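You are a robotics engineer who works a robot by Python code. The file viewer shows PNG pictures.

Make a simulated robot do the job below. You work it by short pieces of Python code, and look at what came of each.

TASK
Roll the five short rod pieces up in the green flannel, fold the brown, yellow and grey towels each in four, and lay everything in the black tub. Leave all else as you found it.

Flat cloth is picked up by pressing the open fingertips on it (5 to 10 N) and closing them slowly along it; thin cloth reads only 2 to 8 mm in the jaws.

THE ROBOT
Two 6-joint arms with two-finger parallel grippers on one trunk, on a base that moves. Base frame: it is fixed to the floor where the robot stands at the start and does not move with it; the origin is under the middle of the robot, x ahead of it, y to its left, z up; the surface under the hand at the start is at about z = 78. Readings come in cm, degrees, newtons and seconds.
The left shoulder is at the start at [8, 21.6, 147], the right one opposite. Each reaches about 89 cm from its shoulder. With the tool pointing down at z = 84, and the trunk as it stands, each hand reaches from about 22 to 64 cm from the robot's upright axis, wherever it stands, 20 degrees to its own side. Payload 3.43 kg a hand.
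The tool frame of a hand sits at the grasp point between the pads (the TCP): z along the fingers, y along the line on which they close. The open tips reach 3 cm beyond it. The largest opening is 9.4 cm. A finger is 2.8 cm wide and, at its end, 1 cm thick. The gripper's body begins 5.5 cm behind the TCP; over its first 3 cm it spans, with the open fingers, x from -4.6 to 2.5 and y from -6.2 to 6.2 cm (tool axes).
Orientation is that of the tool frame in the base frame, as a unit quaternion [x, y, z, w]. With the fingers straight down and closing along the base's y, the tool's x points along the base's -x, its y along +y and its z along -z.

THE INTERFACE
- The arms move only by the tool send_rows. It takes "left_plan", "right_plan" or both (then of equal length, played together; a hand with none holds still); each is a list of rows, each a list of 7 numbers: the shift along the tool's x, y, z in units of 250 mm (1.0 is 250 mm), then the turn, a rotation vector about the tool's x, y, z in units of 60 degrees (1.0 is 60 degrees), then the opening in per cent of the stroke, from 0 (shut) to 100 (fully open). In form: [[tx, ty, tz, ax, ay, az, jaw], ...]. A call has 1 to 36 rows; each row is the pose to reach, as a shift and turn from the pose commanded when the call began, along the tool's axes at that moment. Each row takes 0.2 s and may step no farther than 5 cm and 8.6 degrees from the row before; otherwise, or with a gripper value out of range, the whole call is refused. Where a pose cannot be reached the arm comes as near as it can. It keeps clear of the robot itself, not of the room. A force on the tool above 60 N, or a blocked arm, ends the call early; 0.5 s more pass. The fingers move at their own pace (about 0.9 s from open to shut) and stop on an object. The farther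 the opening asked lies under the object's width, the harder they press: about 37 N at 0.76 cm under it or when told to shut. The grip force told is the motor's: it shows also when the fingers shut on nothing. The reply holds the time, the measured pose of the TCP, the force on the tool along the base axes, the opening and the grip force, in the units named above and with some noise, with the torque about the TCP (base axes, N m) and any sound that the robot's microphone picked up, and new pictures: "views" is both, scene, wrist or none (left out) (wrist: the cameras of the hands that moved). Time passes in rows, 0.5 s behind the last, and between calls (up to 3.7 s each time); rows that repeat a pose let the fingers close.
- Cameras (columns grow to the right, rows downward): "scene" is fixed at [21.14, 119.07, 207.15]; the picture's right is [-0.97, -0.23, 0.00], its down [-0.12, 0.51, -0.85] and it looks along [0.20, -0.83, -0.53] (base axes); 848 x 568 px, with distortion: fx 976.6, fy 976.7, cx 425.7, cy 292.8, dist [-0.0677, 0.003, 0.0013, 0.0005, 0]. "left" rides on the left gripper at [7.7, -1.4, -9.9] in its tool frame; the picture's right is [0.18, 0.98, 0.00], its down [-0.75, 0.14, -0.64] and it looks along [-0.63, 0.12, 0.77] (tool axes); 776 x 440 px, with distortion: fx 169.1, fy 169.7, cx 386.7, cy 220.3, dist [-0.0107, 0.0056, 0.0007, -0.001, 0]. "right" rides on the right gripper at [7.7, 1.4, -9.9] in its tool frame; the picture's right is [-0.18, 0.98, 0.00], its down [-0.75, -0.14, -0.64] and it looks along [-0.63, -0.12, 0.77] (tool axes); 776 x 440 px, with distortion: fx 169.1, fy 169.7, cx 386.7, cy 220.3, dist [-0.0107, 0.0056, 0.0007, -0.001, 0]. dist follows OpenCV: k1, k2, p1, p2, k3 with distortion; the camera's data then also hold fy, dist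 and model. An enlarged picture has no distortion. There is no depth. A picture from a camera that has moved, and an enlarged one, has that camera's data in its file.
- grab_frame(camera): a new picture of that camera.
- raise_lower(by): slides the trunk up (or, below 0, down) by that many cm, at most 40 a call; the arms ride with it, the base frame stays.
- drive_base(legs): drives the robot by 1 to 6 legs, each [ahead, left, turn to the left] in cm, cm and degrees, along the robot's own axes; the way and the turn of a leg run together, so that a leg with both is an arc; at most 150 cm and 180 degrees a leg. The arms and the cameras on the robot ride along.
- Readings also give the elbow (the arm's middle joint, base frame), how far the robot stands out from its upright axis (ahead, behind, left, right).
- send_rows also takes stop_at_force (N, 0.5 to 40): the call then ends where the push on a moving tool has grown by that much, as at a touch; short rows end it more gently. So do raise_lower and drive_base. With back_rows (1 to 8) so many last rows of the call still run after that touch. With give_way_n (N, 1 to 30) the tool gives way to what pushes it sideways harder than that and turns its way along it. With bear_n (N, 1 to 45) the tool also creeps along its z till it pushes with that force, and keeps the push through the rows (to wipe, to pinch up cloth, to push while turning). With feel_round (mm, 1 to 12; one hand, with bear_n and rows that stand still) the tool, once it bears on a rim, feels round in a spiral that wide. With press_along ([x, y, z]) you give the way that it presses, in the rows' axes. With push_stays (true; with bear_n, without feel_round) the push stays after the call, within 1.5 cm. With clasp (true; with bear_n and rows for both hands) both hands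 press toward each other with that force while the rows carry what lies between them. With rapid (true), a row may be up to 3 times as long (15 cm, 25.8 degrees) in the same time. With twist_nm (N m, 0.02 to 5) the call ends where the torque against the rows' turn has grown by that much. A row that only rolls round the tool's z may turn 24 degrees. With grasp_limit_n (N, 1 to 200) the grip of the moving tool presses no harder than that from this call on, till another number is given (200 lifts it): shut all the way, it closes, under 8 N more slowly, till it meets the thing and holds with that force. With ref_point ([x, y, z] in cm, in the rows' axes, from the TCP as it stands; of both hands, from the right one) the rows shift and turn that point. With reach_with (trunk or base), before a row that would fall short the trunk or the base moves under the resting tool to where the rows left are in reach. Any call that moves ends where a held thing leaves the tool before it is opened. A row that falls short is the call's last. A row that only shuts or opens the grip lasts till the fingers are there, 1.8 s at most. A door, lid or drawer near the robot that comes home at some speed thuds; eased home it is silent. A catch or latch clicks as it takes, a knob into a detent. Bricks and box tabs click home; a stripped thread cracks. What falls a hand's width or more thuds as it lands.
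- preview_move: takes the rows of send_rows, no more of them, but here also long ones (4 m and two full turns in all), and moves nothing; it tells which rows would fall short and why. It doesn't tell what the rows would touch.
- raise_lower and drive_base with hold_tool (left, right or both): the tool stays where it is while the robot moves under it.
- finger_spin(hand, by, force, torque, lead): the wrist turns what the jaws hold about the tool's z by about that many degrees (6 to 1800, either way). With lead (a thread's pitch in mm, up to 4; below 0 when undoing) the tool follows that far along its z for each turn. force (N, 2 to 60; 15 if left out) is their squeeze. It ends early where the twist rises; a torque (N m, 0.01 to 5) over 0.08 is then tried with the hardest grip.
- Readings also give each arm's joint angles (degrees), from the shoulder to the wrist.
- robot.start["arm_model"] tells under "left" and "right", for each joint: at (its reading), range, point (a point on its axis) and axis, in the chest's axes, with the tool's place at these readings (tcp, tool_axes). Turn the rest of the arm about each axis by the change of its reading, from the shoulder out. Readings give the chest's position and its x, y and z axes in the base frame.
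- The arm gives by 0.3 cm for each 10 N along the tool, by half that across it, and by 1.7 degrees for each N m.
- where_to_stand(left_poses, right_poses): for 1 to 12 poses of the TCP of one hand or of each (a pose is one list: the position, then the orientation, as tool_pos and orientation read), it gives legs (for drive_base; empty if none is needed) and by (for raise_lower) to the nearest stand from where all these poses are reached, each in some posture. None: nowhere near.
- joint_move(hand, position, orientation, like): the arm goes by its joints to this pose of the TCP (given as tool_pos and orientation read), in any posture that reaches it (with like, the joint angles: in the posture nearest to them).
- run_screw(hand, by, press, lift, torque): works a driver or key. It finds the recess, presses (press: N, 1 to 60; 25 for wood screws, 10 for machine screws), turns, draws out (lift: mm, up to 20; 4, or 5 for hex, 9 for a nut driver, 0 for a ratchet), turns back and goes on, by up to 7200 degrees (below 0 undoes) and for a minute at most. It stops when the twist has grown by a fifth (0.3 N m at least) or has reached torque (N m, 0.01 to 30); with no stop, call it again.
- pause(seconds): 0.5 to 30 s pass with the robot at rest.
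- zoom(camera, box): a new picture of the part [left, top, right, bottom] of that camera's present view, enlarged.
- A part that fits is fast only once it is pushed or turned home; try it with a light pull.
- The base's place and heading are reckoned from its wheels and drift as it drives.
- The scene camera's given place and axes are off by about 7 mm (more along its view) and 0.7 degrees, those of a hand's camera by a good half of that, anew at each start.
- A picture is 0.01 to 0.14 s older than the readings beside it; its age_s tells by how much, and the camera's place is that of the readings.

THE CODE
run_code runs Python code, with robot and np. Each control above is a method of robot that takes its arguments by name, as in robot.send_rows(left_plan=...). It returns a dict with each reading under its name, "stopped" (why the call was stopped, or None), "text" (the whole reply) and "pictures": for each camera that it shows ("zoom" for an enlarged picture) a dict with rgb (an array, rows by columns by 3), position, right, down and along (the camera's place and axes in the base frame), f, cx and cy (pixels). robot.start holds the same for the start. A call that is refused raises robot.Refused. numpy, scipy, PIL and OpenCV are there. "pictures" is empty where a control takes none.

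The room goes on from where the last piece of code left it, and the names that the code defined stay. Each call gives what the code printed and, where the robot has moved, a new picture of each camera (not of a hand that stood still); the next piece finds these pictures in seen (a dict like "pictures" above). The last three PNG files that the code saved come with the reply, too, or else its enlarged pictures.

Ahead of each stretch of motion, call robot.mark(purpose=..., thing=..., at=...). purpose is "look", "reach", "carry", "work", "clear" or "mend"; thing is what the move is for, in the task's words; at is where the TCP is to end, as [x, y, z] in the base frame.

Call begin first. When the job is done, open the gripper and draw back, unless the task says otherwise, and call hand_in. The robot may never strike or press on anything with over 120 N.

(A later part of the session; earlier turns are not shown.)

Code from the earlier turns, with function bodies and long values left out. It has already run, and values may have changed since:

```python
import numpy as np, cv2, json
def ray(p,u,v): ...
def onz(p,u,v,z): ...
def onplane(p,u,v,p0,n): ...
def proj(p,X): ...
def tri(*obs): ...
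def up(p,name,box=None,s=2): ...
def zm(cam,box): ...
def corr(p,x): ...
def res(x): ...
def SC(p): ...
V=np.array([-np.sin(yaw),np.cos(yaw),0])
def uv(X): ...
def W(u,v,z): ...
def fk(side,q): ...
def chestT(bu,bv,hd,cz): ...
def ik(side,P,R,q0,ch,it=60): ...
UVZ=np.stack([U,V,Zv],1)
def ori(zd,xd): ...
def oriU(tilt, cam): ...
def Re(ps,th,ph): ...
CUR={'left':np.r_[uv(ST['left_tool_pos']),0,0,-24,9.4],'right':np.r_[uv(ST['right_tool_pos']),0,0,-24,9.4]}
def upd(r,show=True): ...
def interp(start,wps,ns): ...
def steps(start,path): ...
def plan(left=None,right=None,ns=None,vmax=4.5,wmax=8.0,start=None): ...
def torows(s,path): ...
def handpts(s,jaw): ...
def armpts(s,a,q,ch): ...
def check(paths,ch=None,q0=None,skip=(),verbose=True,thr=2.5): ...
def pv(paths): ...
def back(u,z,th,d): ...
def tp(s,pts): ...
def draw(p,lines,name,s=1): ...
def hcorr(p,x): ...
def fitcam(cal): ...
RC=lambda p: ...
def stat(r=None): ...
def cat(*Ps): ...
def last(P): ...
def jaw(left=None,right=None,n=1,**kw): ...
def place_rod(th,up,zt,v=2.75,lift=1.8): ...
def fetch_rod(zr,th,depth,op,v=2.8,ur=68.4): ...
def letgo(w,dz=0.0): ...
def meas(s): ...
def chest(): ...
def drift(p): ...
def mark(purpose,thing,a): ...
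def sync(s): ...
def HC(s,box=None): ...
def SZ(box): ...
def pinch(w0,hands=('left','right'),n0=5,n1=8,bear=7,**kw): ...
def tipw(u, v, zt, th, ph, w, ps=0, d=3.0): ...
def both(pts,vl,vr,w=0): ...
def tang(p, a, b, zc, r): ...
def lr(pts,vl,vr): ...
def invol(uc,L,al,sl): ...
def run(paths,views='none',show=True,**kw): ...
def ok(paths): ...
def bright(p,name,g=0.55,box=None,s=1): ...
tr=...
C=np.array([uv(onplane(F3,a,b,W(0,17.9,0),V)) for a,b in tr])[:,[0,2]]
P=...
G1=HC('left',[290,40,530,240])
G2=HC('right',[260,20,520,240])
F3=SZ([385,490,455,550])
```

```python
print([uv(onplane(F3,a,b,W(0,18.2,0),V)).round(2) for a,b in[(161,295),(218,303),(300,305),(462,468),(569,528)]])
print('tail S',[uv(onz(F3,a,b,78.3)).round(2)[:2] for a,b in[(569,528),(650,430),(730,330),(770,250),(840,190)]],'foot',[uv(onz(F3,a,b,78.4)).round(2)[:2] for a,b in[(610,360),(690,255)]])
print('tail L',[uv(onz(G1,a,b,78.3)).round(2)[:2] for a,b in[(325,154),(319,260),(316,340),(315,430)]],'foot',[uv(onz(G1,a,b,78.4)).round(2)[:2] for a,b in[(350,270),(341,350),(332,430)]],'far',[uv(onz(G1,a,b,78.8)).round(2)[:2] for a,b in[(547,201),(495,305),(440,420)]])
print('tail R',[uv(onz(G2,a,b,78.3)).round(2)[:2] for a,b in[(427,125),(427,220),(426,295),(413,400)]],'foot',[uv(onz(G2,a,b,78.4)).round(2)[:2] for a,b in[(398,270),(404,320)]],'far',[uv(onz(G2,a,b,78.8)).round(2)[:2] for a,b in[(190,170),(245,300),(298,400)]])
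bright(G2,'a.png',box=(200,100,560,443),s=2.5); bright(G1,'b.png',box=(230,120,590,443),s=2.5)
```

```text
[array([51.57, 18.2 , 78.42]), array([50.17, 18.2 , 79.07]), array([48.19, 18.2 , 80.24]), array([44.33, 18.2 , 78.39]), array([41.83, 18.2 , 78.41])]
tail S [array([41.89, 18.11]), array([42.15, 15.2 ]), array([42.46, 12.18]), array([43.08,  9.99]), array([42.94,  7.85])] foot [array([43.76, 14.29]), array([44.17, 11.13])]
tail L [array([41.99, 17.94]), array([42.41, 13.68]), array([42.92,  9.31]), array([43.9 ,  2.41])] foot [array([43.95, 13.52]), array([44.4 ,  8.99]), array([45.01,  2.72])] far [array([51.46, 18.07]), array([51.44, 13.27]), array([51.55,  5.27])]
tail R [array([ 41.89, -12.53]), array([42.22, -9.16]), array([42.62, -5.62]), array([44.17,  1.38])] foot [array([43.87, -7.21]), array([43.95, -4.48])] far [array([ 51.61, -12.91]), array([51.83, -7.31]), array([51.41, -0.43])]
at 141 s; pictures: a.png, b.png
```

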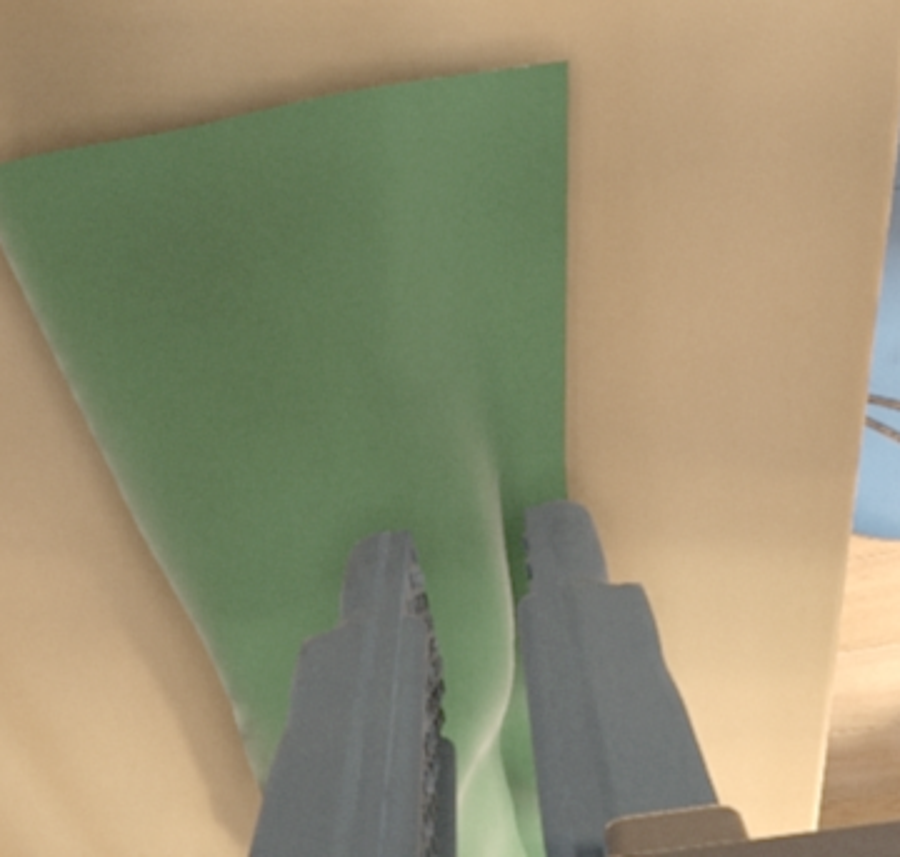

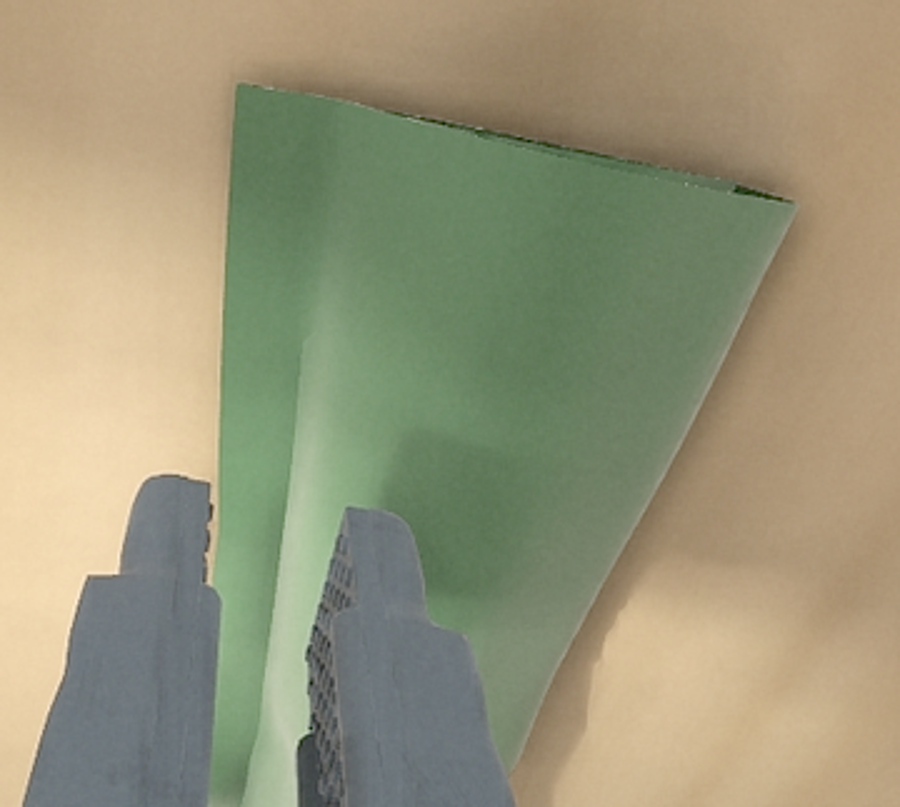

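```python
mark('mend','free end of the green flannel',[43.45,13.2,81.1])
P=plan(left=[[43.45,13.2,81.7,0,0,90,1.75]],right=[[43.4,-7.8,81.7,0,0,-90,1.75]],ns=[6]); check(P)
r=run(P)
r=pinch(1.75,n0=5,n1=5,grasp_limit_n=200)
G1=HC('left',[290,80,490,220]); G2=HC('right',[290,80,490,220]); F3=SZ([385,490,465,555])
```

```text
left 6 rows; ik err 0.0 @ 0 qmin [ -14.    1.   96.   -0. -105.  -77.] qmax [-13.   2. 103.   0. -97. -75.] dq 2.0 {'table': (0.7, 5, 0)}
right 6 rows; ik err 0.01 @ 4 qmin [ -23.    4.   93.    0. -103.  -69.] qmax [-21.   6.  97.   0. -97. -67.] dq 2.0 {'table': (0.7, 5, 0)}
 arm gap 9.4 @ 0
t 143.1 stopped: None 
  l [43.4  13.25 81.71  0.02 -0.32 90.03] w 1.87 gf 0.1 F [-0.1 -0.4  0.5] q [-13.   1.  96.   0. -98. -77.]
  r [ 43.45  -7.78  81.7    0.     0.06 -90.05] w 1.69 gf 0.0 F [ 0.3 -0.7  1.1] q [-21.   4.  93.   0. -97. -69.]
t 152.0 stopped: None 
  l [43.46 13.2  81.17 -0.01  0.13 89.94] w 0.0 gf 28.8 F [ 0.2 -0.5  5.7] q [-13.   1.  95.   0. -96. -77.]
  r [ 43.47  -7.72  81.18  -0.     0.25 -89.74] w 0.0 gf 28.9 F [ 0.9 -0.9  7.4] q [-22.   4.  92.  -0. -96. -68.]
at 152 s; pictures: scene, right, left, 175_zoom.png, 176_zoom.png, 177_zoom.png
```

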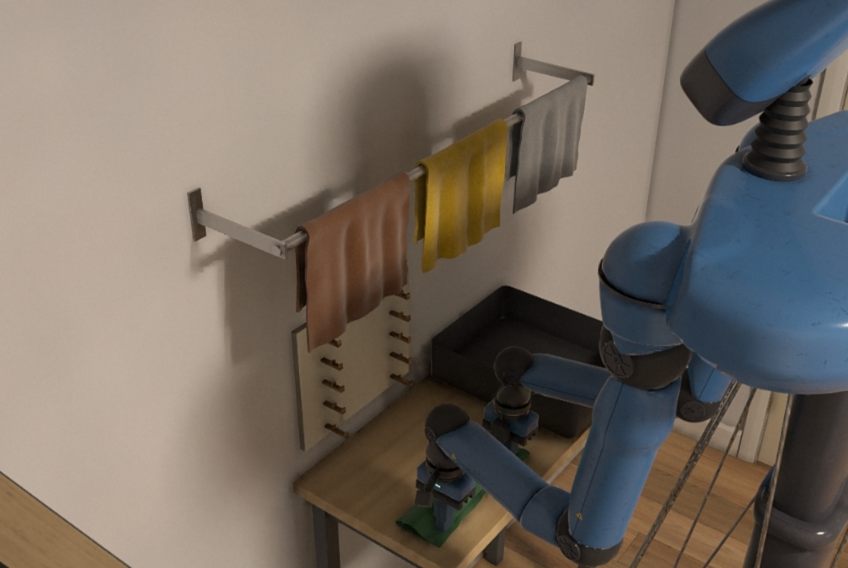

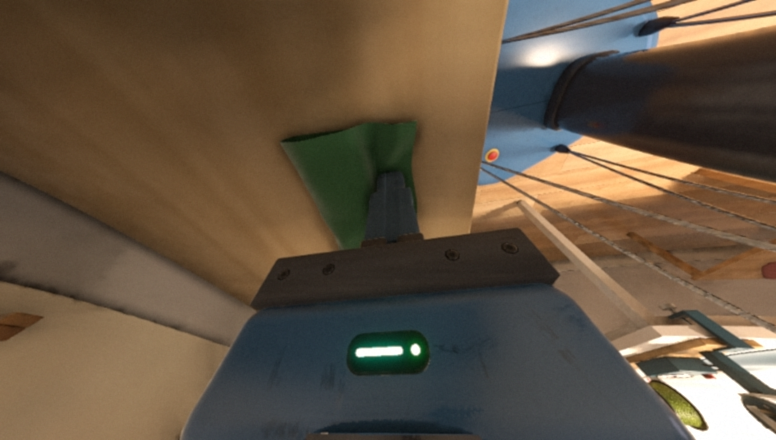

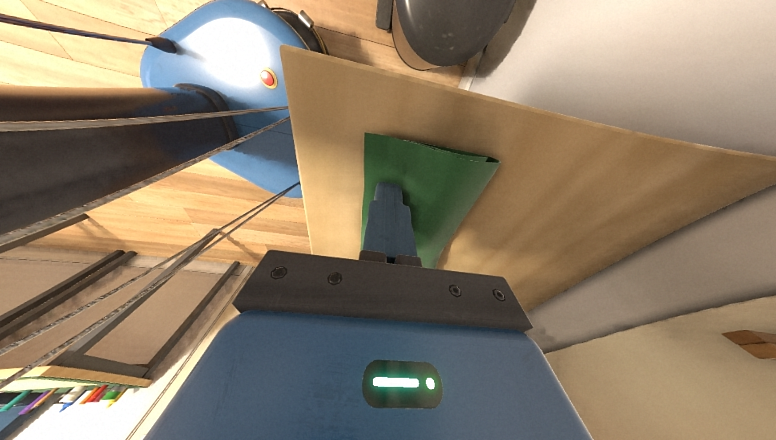

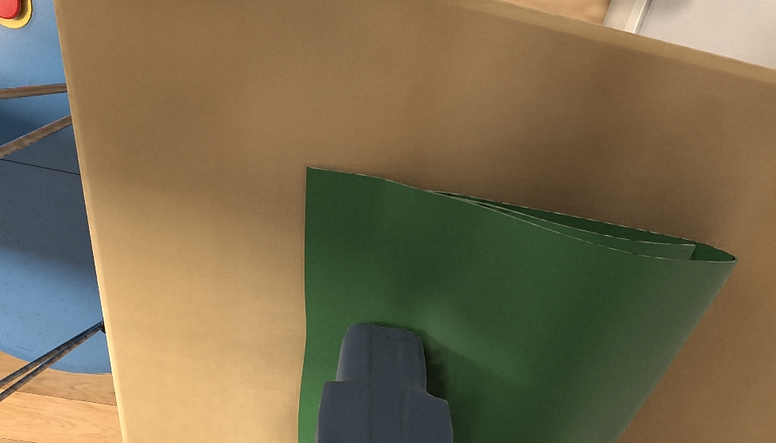

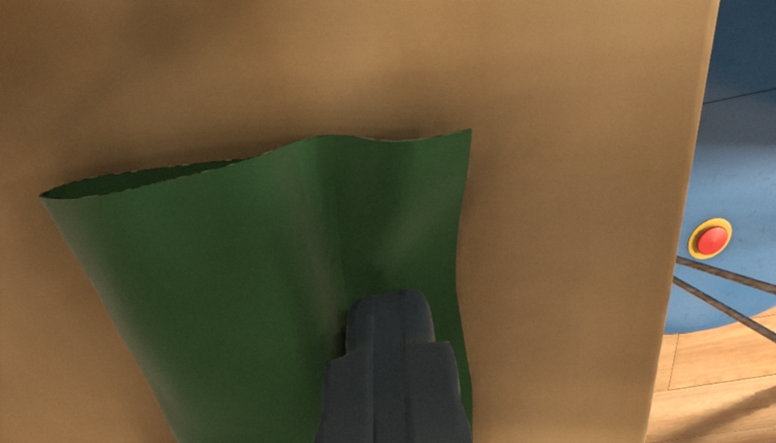

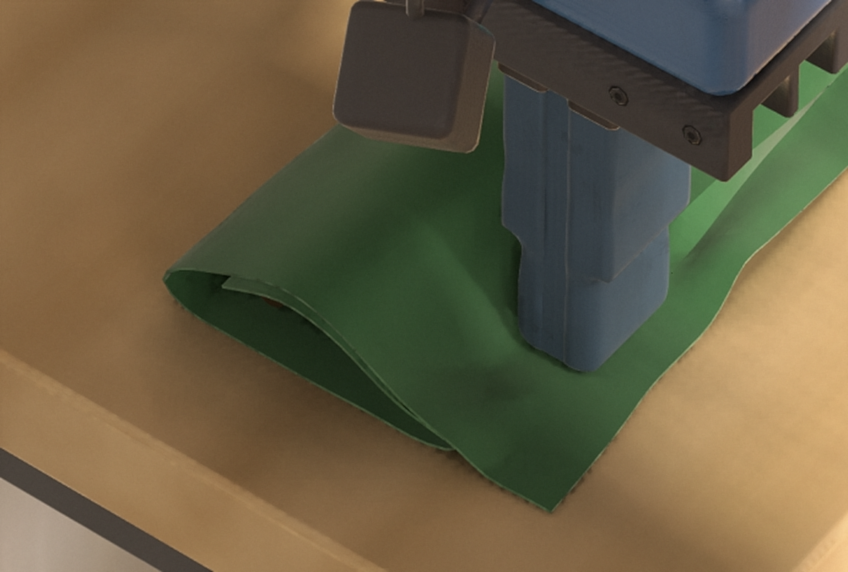

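```python
print([uv(onplane(F3,a,b,W(0,18.2,0),V)).round(2) for a,b in[(164,278),(223,288),(300,300),(450,450),(555,511)]])
mark('work','draw the green flannel tight round the rod pieces',[42,13.2,81.1])
P=plan(left=[np.r_[CUR['left'][0]-1.5,CUR['left'][1:]]],right=[np.r_[CUR['right'][0]-1.3,CUR['right'][1:]]],ns=[7])
r=run(P,bear_n=4)
G1=HC('left',[310,80,550,240]); G2=HC('right',[250,80,490,240]); F3=SZ([385,490,465,555])
```

```text
[array([50.87, 18.2 , 78.68]), array([49.31, 18.2 , 79.36]), array([47.31, 18.2 , 80.25]), array([43.45, 18.2 , 78.43]), array([40.81, 18.2 , 78.4 ])]
t 153.9 stopped: None 
  l [41.99 13.22 81.18 -0.01  0.1  90.  ] w 0.0 gf 28.6 F [ 1.2 -0.3  3.2] q [-14.  -1.  98.   0. -96. -76.]
  r [ 42.18  -7.73  81.19  -0.01   0.1  -89.74] w 0.0 gf 29.2 F [ 2.4 -0.9  3.3] q [-22.   2.  94.  -0. -96. -68.]
at 154 s; pictures: scene, right, left, 180_zoom.png, 181_zoom.png, 182_zoom.png
```

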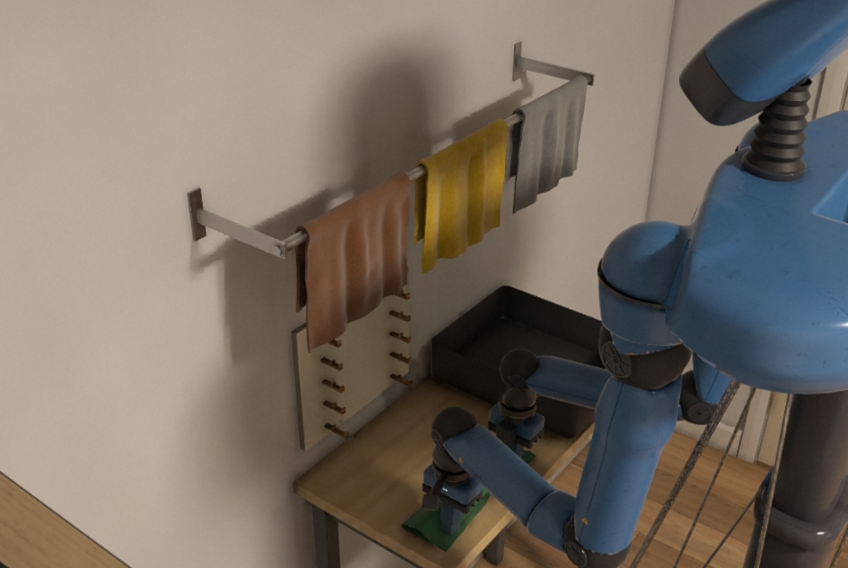

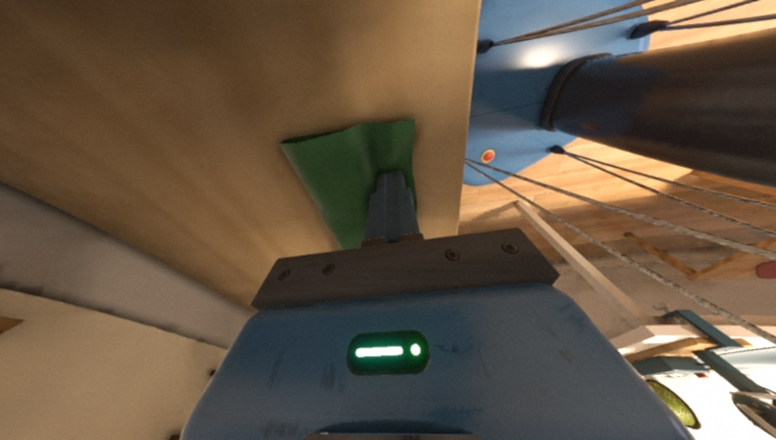

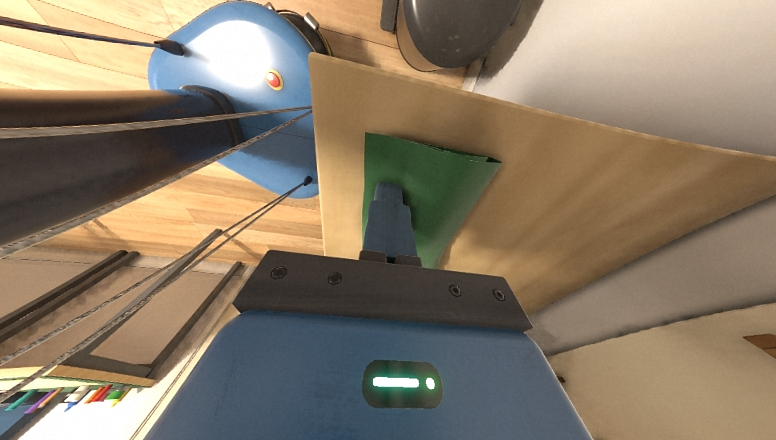

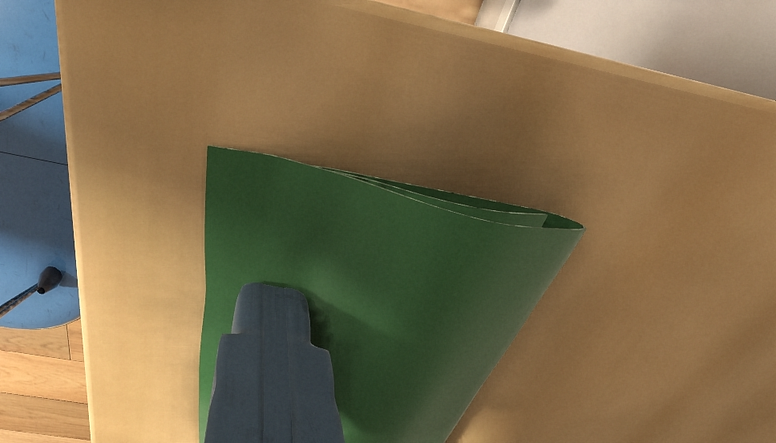

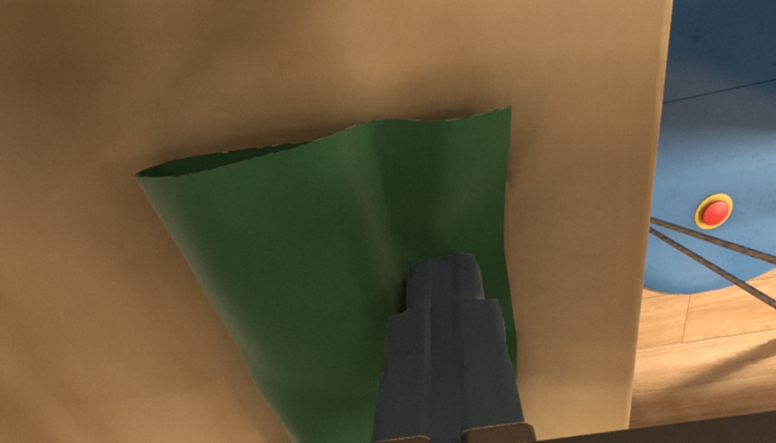

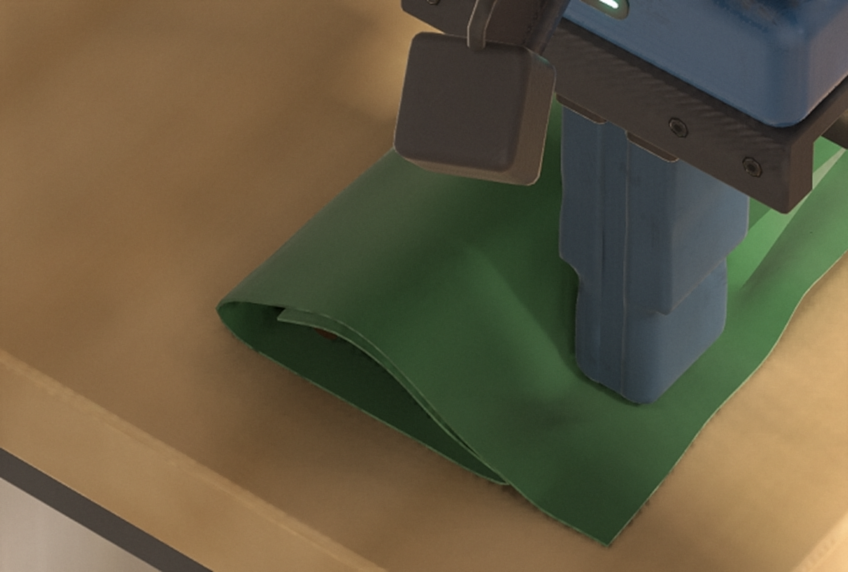

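```python
print([uv(onplane(F3,a,b,W(0,18.2,0),V)).round(2) for a,b in[(217,310),(277,319),(350,328),(505,484),(610,546)]])
print('edge L',uv(onz(G1,204,310,78.3)),'R',uv(onz(G2,507,265,78.3)))
mark('work','draw the green flannel tight round the rod pieces',[38.7,13.4,81.1])
l=CUR['left'];c=CUR['right']
P=plan(left=[[41.6,13.3,81.9,0,0,90,0],[40.6,13.4,81.3,0,0,90,0]],right=[[41.8,-7.9,81.9,0,0,-90,0],[40.9,-8.0,81.3,0,0,-90,0]],ns=[2,3])
r=run(P)
def slide(dl,dr,n0,n,bear):
    args={}
    for s,d in(('left',dl),('right',dr)):
        if d is None: continue
        R_=meas(s)[1]; f=np.r_[np.zeros(n0),(1-np.cos(np.pi*np.arange(1,n+1)/n))/2]
        args[s+'_plan']=[[float(x) for x in np.r_[R_.T@(UVZ@np.array(d,float))*k/25,0,0,0,CUR[s][6]/9.4*100]] for k in f]
    return upd(robot.send_rows(**args,bear_n=bear))
r=slide([-1.8,0,0],[-1.8,0,0],3,7,4)
G1=HC('left',[310,80,550,240]); G2=HC('right',[250,80,490,240]); F3=SZ([395,495,475,560])
```

```text
[array([49.47, 18.2 , 78.63]), array([47.91, 18.2 , 79.35]), array([46.02, 18.2 , 80.26]), array([42.06, 18.2 , 78.35]), array([39.43, 18.2 , 78.3 ])]
edge L [40.   13.36 78.3 ] R [40.56 -8.41 78.3 ]
t 155.1 stopped: None 
  l [40.52 13.46 81.2   0.   -0.06 89.95] w 0.0 gf 28.5 F [ 0.  -0.3  1.2] q [-14.  -4. 100.   0. -97. -76.]
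  r [ 40.82  -8.    81.17   0.    -0.06 -89.89] w 0.0 gf 29.4 F [ 2.6  1.2 -1.6] q [-23.  -0.  96.  -0. -96. -67.]
t 157.6 stopped: None 
  l [38.72 13.41 81.13 -0.02 -0.13 89.93] w 0.0 gf 29.0 F [ 0.8 -0.8  4. ] q [-15.  -6. 103.  -0. -97. -75.]
  r [ 39.18  -8.    81.12   0.01   0.16 -89.73] w 0.0 gf 28.3 F [2.3 1.  7.2] q [-24.  -3.  99.  -0. -96. -66.]
at 158 s; pictures: scene, right, left, 186_zoom.png, 187_zoom.png, 188_zoom.png
```

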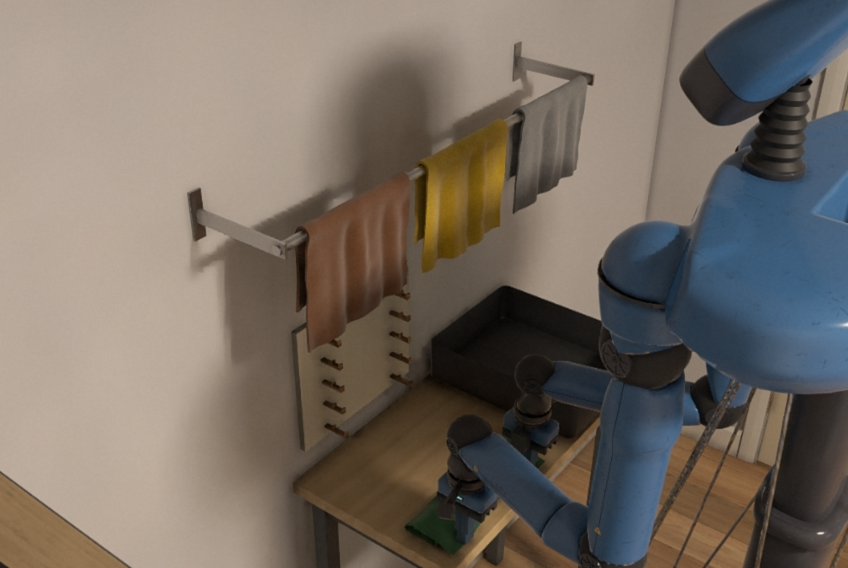

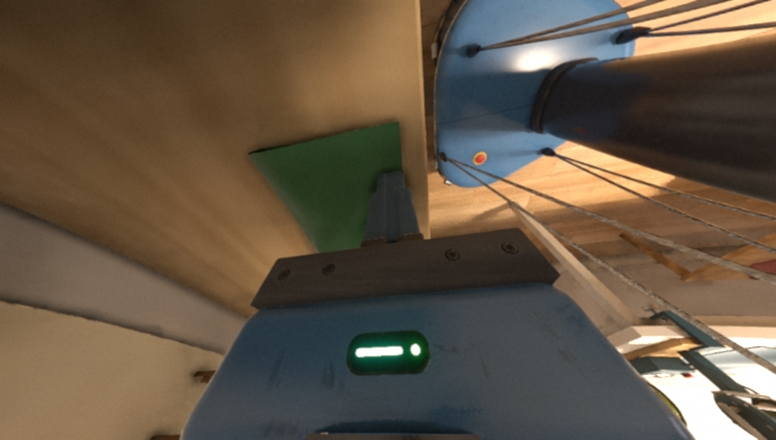

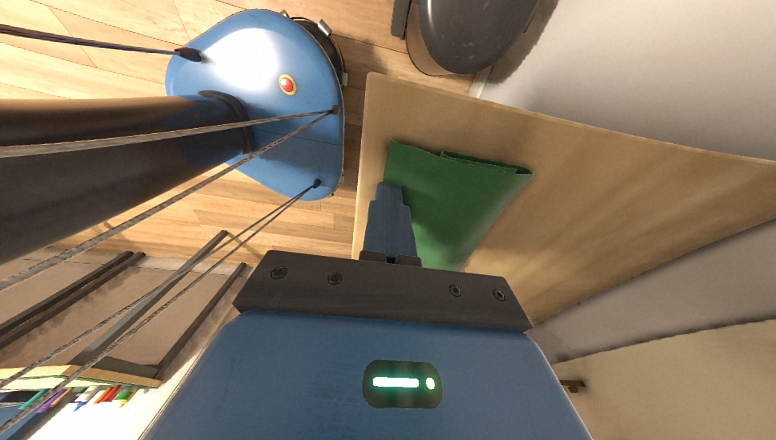

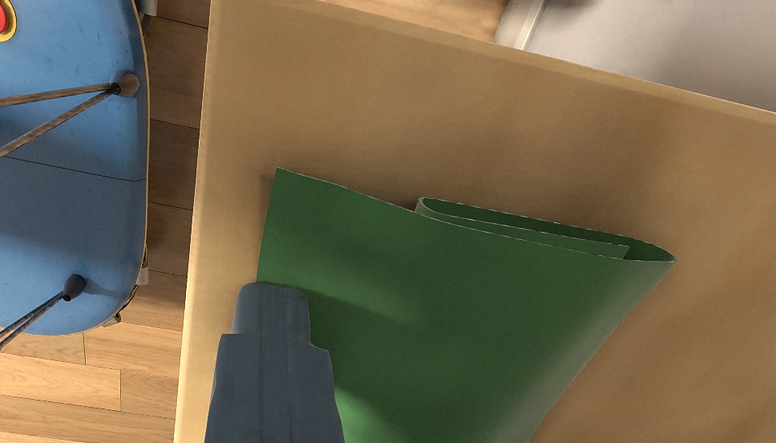

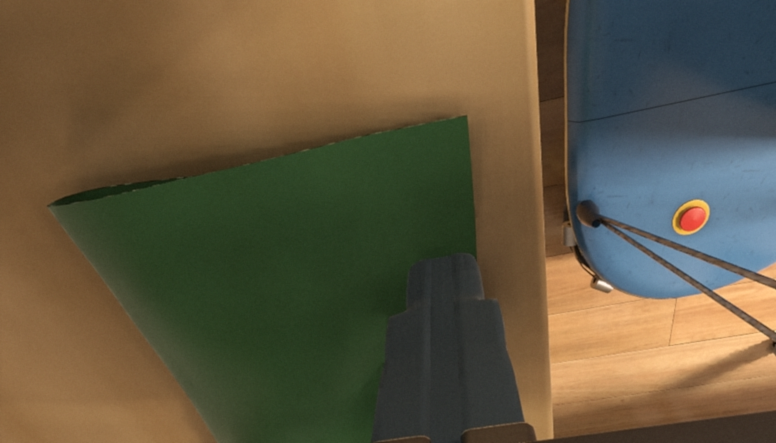

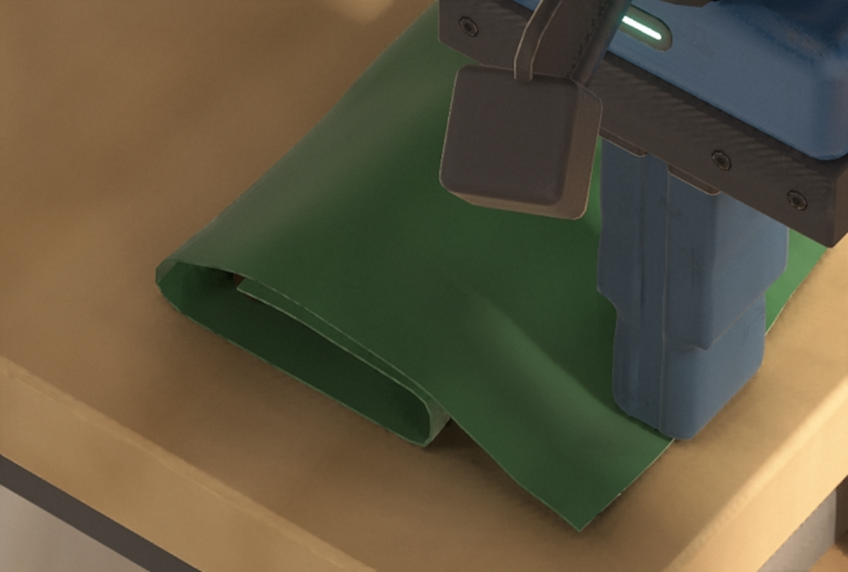

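```python
print([uv(onplane(F3,a,b,W(0,18.2,0),V)).round(2) for a,b in[(157,275),(238,290),(430,425),(582,530)]])
print('edge L',uv(onz(G1,258,280,78.3)),'R',uv(onz(G2,476,255,78.3)))
mark('mend','free end of the green flannel',[39.7,13.2,81.1])
P=plan(left=[[39.0,13.3,82.2,0,0,90,0.9],[39.7,13.2,82.0,0,0,90,2.1],[39.7,13.2,81.5,0,0,90,2.1]],right=[[39.5,-7.9,82.2,0,0,-90,0.9],[40.35,-7.8,82.0,0,0,-90,2.1],[40.35,-7.8,81.5,0,0,-90,2.1]],ns=[2,2,2])
r=run(P)
G1=HC('left',[310,120,490,240]); G2=HC('right',[290,110,470,230])
```

```text
[array([48.75, 18.2 , 78.82]), array([46.65, 18.2 , 79.7 ]), array([41.76, 18.2 , 78.97]), array([37.97, 18.2 , 78.46])]
edge L [38.18 14.89 78.3 ] R [38.43 -9.19 78.3 ]
t 159.4 stopped: None 
  l [39.69 13.23 81.38 -0.    0.03 89.94] w 2.11 gf 0.0 F [-0.4 -0.6  1.3] q [-14.  -5. 102.   0. -97. -75.]
  r [ 40.27  -7.82  81.26   0.02  -0.32 -90.13] w 2.11 gf 0.1 F [ 0.9 -1.2  1.3] q [-23.  -1.  97.   0. -97. -67.]
at 159 s; pictures: scene, right, left, 191_zoom.png, 192_zoom.png
```

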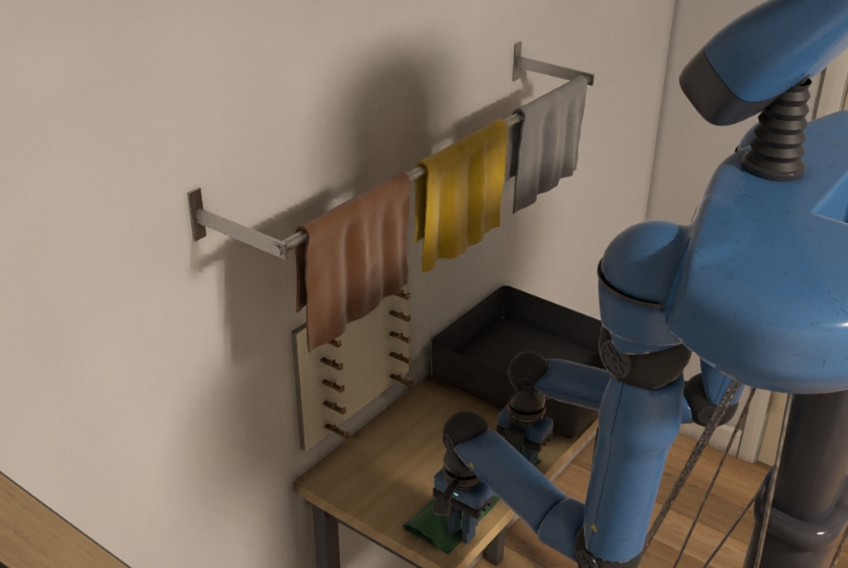

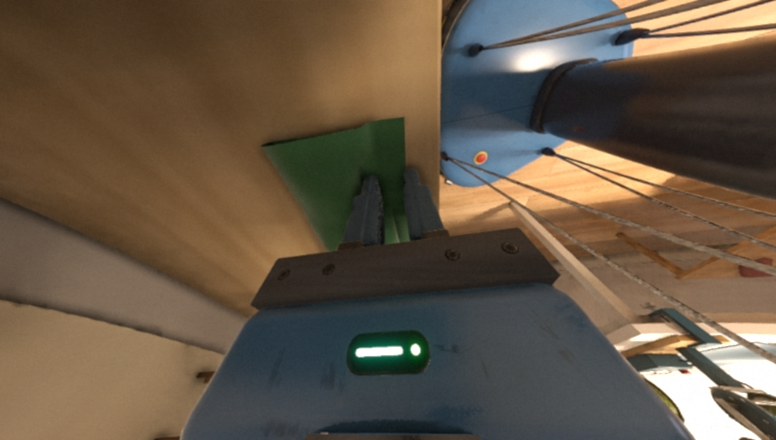

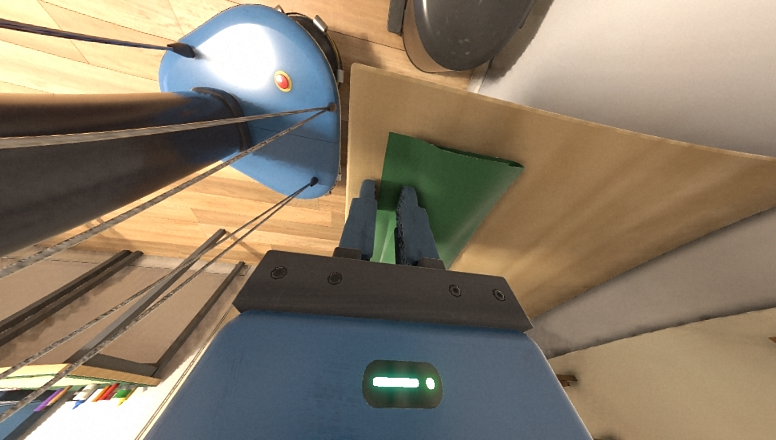

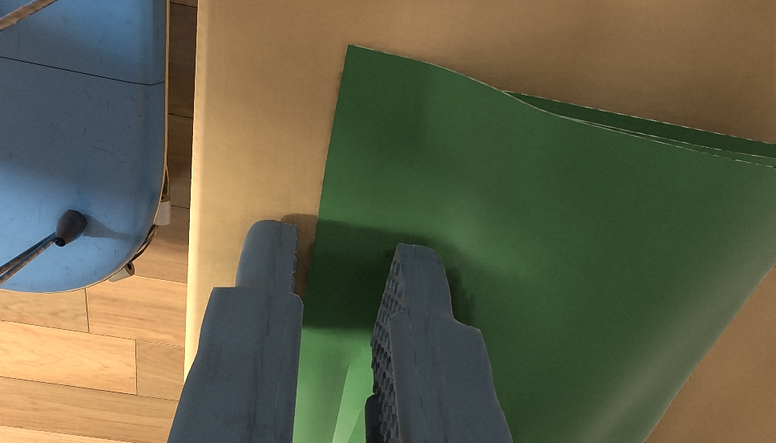

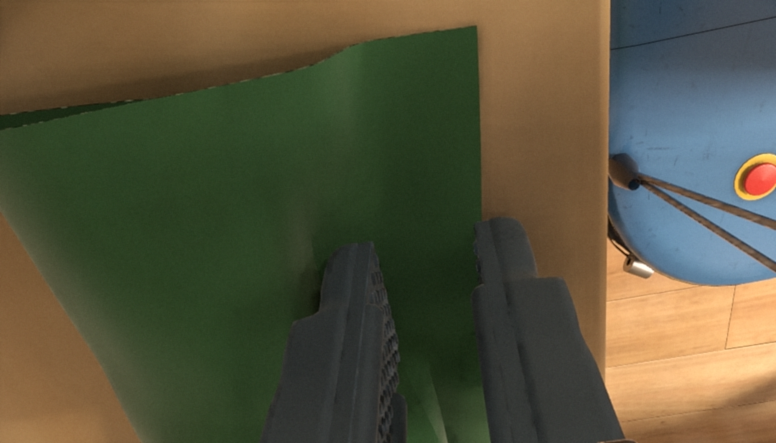

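```python
mark('work','pinch up the free end of the green flannel',[39.8,13.2,81.1])
P=plan(left=[[39.75,13.2,81.35,0,1.5,90,2.1]],right=[[40.35,-7.8,81.3,0,1.5,-90,2.1]],ns=[2])
r=run(P,show=False)
r=pinch(2.1,n0=4,n1=6,bear=9)
G1=HC('left',[310,120,490,240]); G2=HC('right',[290,110,470,230]); F3=SZ([395,495,475,560])
```

```text
t 164.5 stopped: None 
  l [39.79 13.13 81.1  -0.05  1.43 90.15] w 0.18 gf 36.8 F [ 1.1 -1.2  9.5] q [-15.  -5. 102.  -0. -95. -75.]
  r [ 40.32  -7.77  81.12   0.39   2.03 -89.76] w 0.0 gf 29.4 F [-0.  -0.7  8.9] q [-24.  -2.  98.  -1. -94. -67.]
at 165 s; pictures: scene, right, left, 196_zoom.png, 197_zoom.png, 198_zoom.png
```

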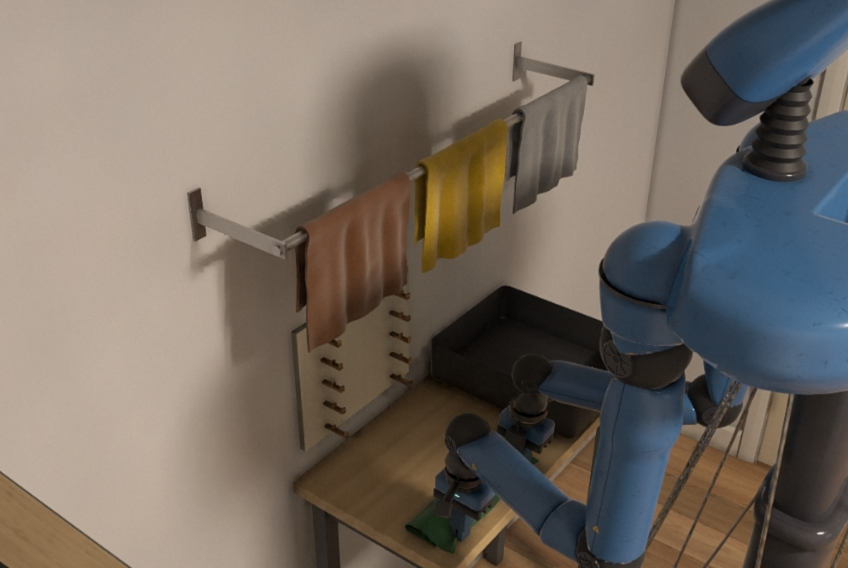

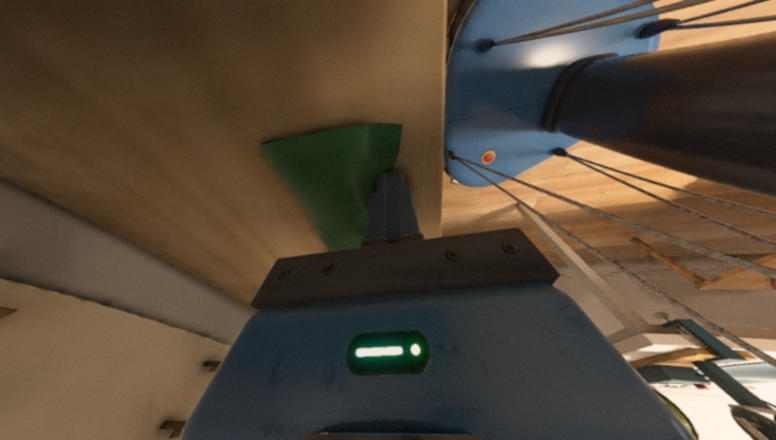

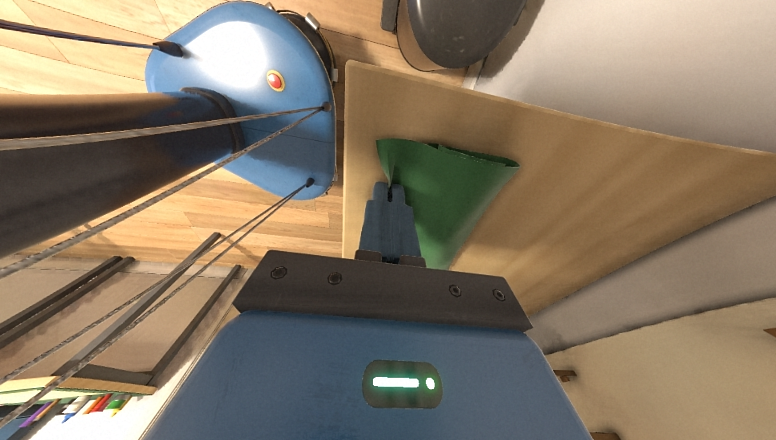

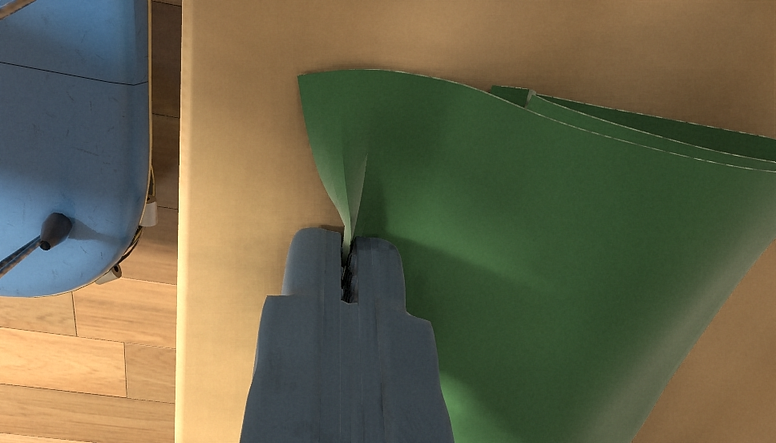

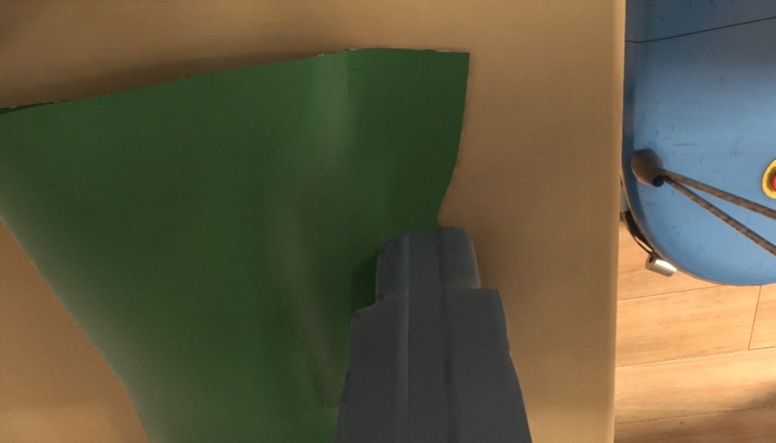

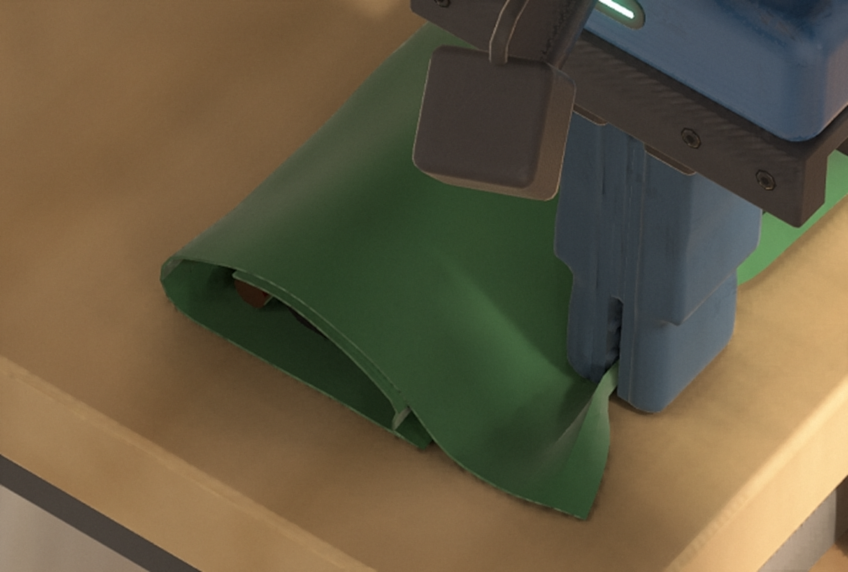

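```python
mark('mend','free end of the green flannel',[40.1,-7.8,81.1])
r=slide(None,[-1.1,0,0],0,4,4)
P=plan(right=[[39.5,-7.8,82.3,0,0.5,-90,0.9],[40.15,-7.8,82.1,0,0,-90,2.1],[40.15,-7.8,81.45,0,0,-90,2.1]],ns=[2,2,3])
r=run(P)
G2=HC('right',[290,110,470,230])
```

```text
t 165.6 stopped: None 
  l [39.8  13.14 81.1  -0.16  1.43 90.04] w 0.18 gf 36.9 F [ 0.5 -1.   9.8] q [-15.  -5. 102.  -0. -95. -75.]
  r [ 39.28  -7.81  81.13   0.65   2.03 -89.49] w 0.0 gf 28.6 F [ 1.8 -0.7  2.2] q [-24.  -3. 100.  -1. -95. -66.]
t 167.3 stopped: None 
  l [39.8  13.14 81.1  -0.1   1.4  90.1 ] w 0.18 gf 37.3 F [ 0.3 -0.9 10.2] q [-15.  -5. 102.  -0. -95. -75.]
  r [ 40.02  -7.8   81.23   0.    -0.41 -90.15] w 2.11 gf 0.0 F [ 1.3 -1.6 -1.6] q [-23.  -1.  97.   0. -97. -67.]
at 167 s; pictures: scene, right, 202_zoom.png
```

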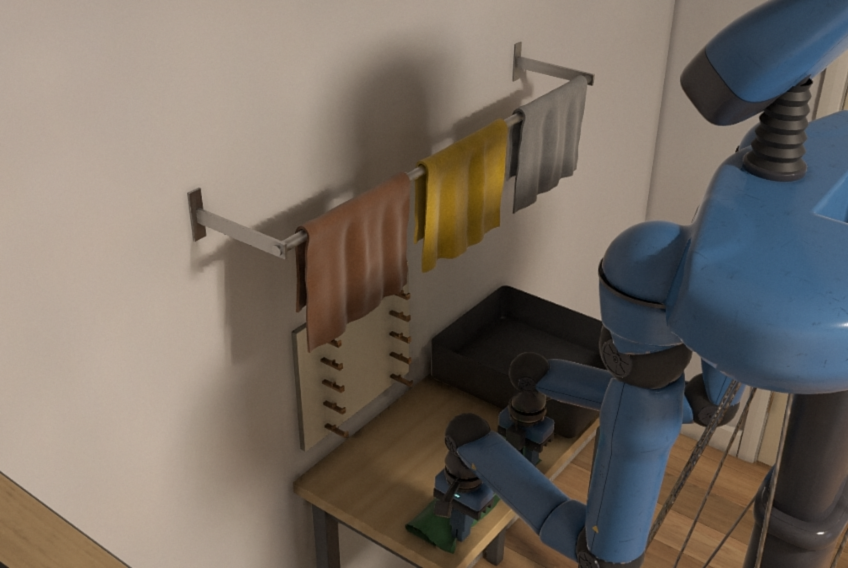

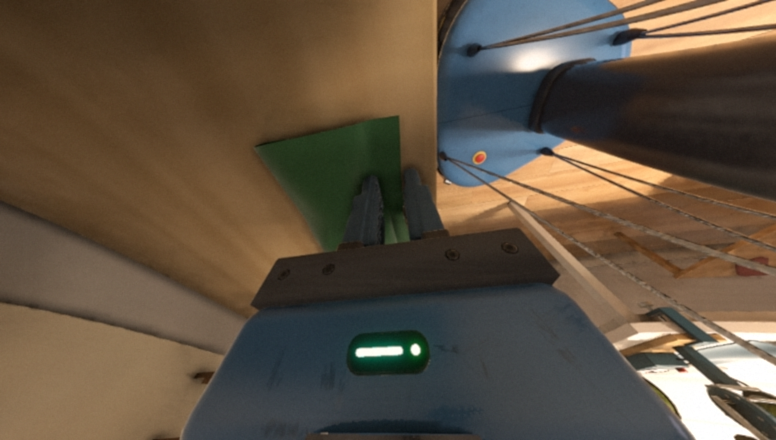

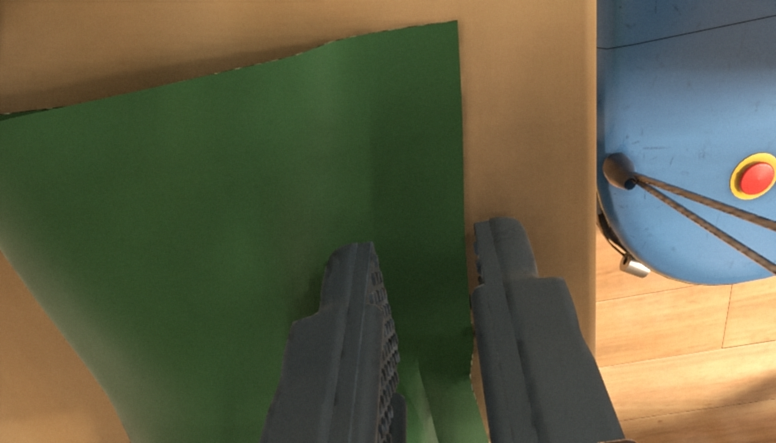

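```python
mark('work','pinch up the free end of the green flannel',[40,-7.8,81.1])
P=plan(right=[[40.0,-7.8,81.25,0,1.1,-90,2.1]],ns=[1])
r=run(P,show=False)
r=pinch(2.1,hands=('right',),n0=4,n1=6,bear=9)
G2=HC('right',[290,110,470,230])
```

```text
t 170.6 stopped: None 
  l [39.79 13.13 81.1  -0.3   1.59 89.9 ] w 0.18 gf 37.5 F [ 1.1 -1.4  9.8] q [-15.  -5. 102.  -0. -95. -75.]
  r [ 40.19  -7.71  81.1   -0.22   1.85 -90.27] w 0.18 gf 29.7 F [ 3.2 -0.5  9.8] q [-24.  -2.  98.  -1. -95. -66.]
at 171 s; pictures: scene, right, 206_zoom.png
```

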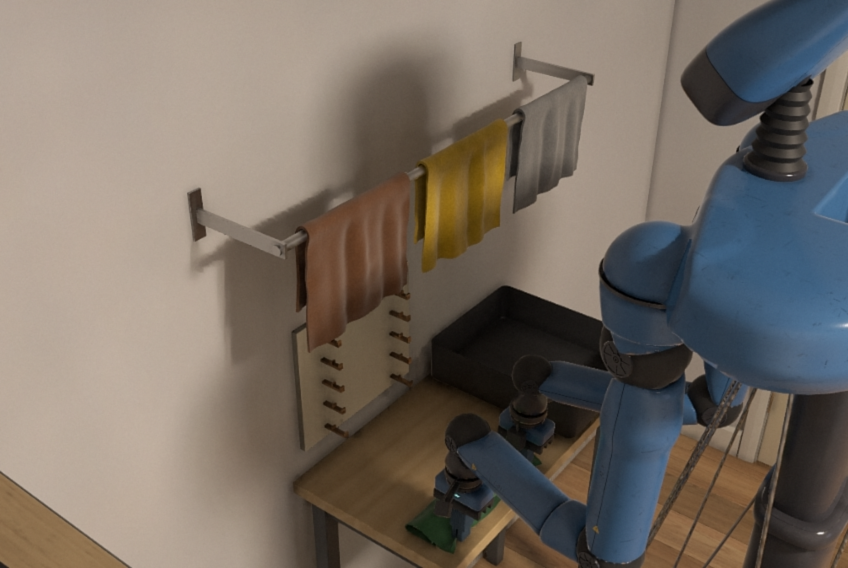

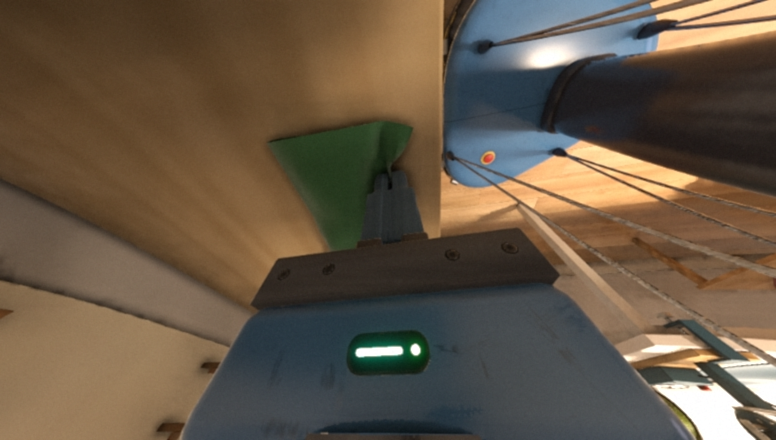

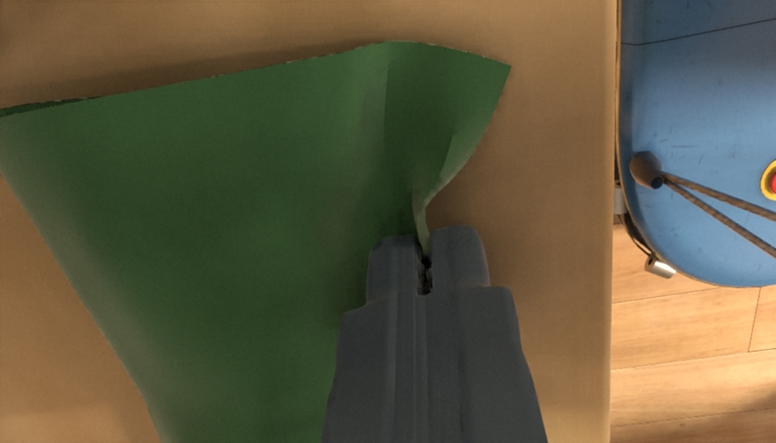

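```python
mark('work','draw the green flannel tight round the rod pieces',[48,13.2,91])
P=plan(**lr([(40.0,40.3,81.0,4,0),(42.6,42.9,85.6,8,0),(48.0,48.2,88.0,3,0)],13.15,-7.75),ns=[4,4,5]); check(P)
r=run(P)
G1=HC('left',[290,60,490,260]); G2=HC('right',[290,50,490,250]); F3=SZ([390,480,480,555])
```

```text
left 13 rows; ik err 0.01 @ 1 qmin [ -15.   -6.  102.   -2. -109.  -78.] qmax [-12.   8. 113.  -0. -95. -75.] dq 3.0 {'table': (0.4, 0, 37)}
right 13 rows; ik err 0.01 @ 1 qmin [ -24.   -3.   99.   -3. -109.  -71.] qmax [-20.  11. 110.  -1. -95. -66.] dq 3.0 {'table': (0.4, 0, 1)}
 arm gap 11.6 @ 0
t 173.6 stopped: None 
  l [47.87 13.21 90.62  0.11  2.89 89.8 ] w 0.18 gf 36.8 F [-0.7 -0.4  1.3] q [ -12.    8.  104.   -1. -109.  -78.]
  r [ 48.06  -7.87  90.43  -0.39   2.45 -90.19] w 0.18 gf 29.6 F [-1.7 -0.3 -0.8] q [ -20.   11.  100.   -1. -108.  -71.]
at 174 s; pictures: scene, right, left, 209_zoom.png, 210_zoom.png, 211_zoom.png
```

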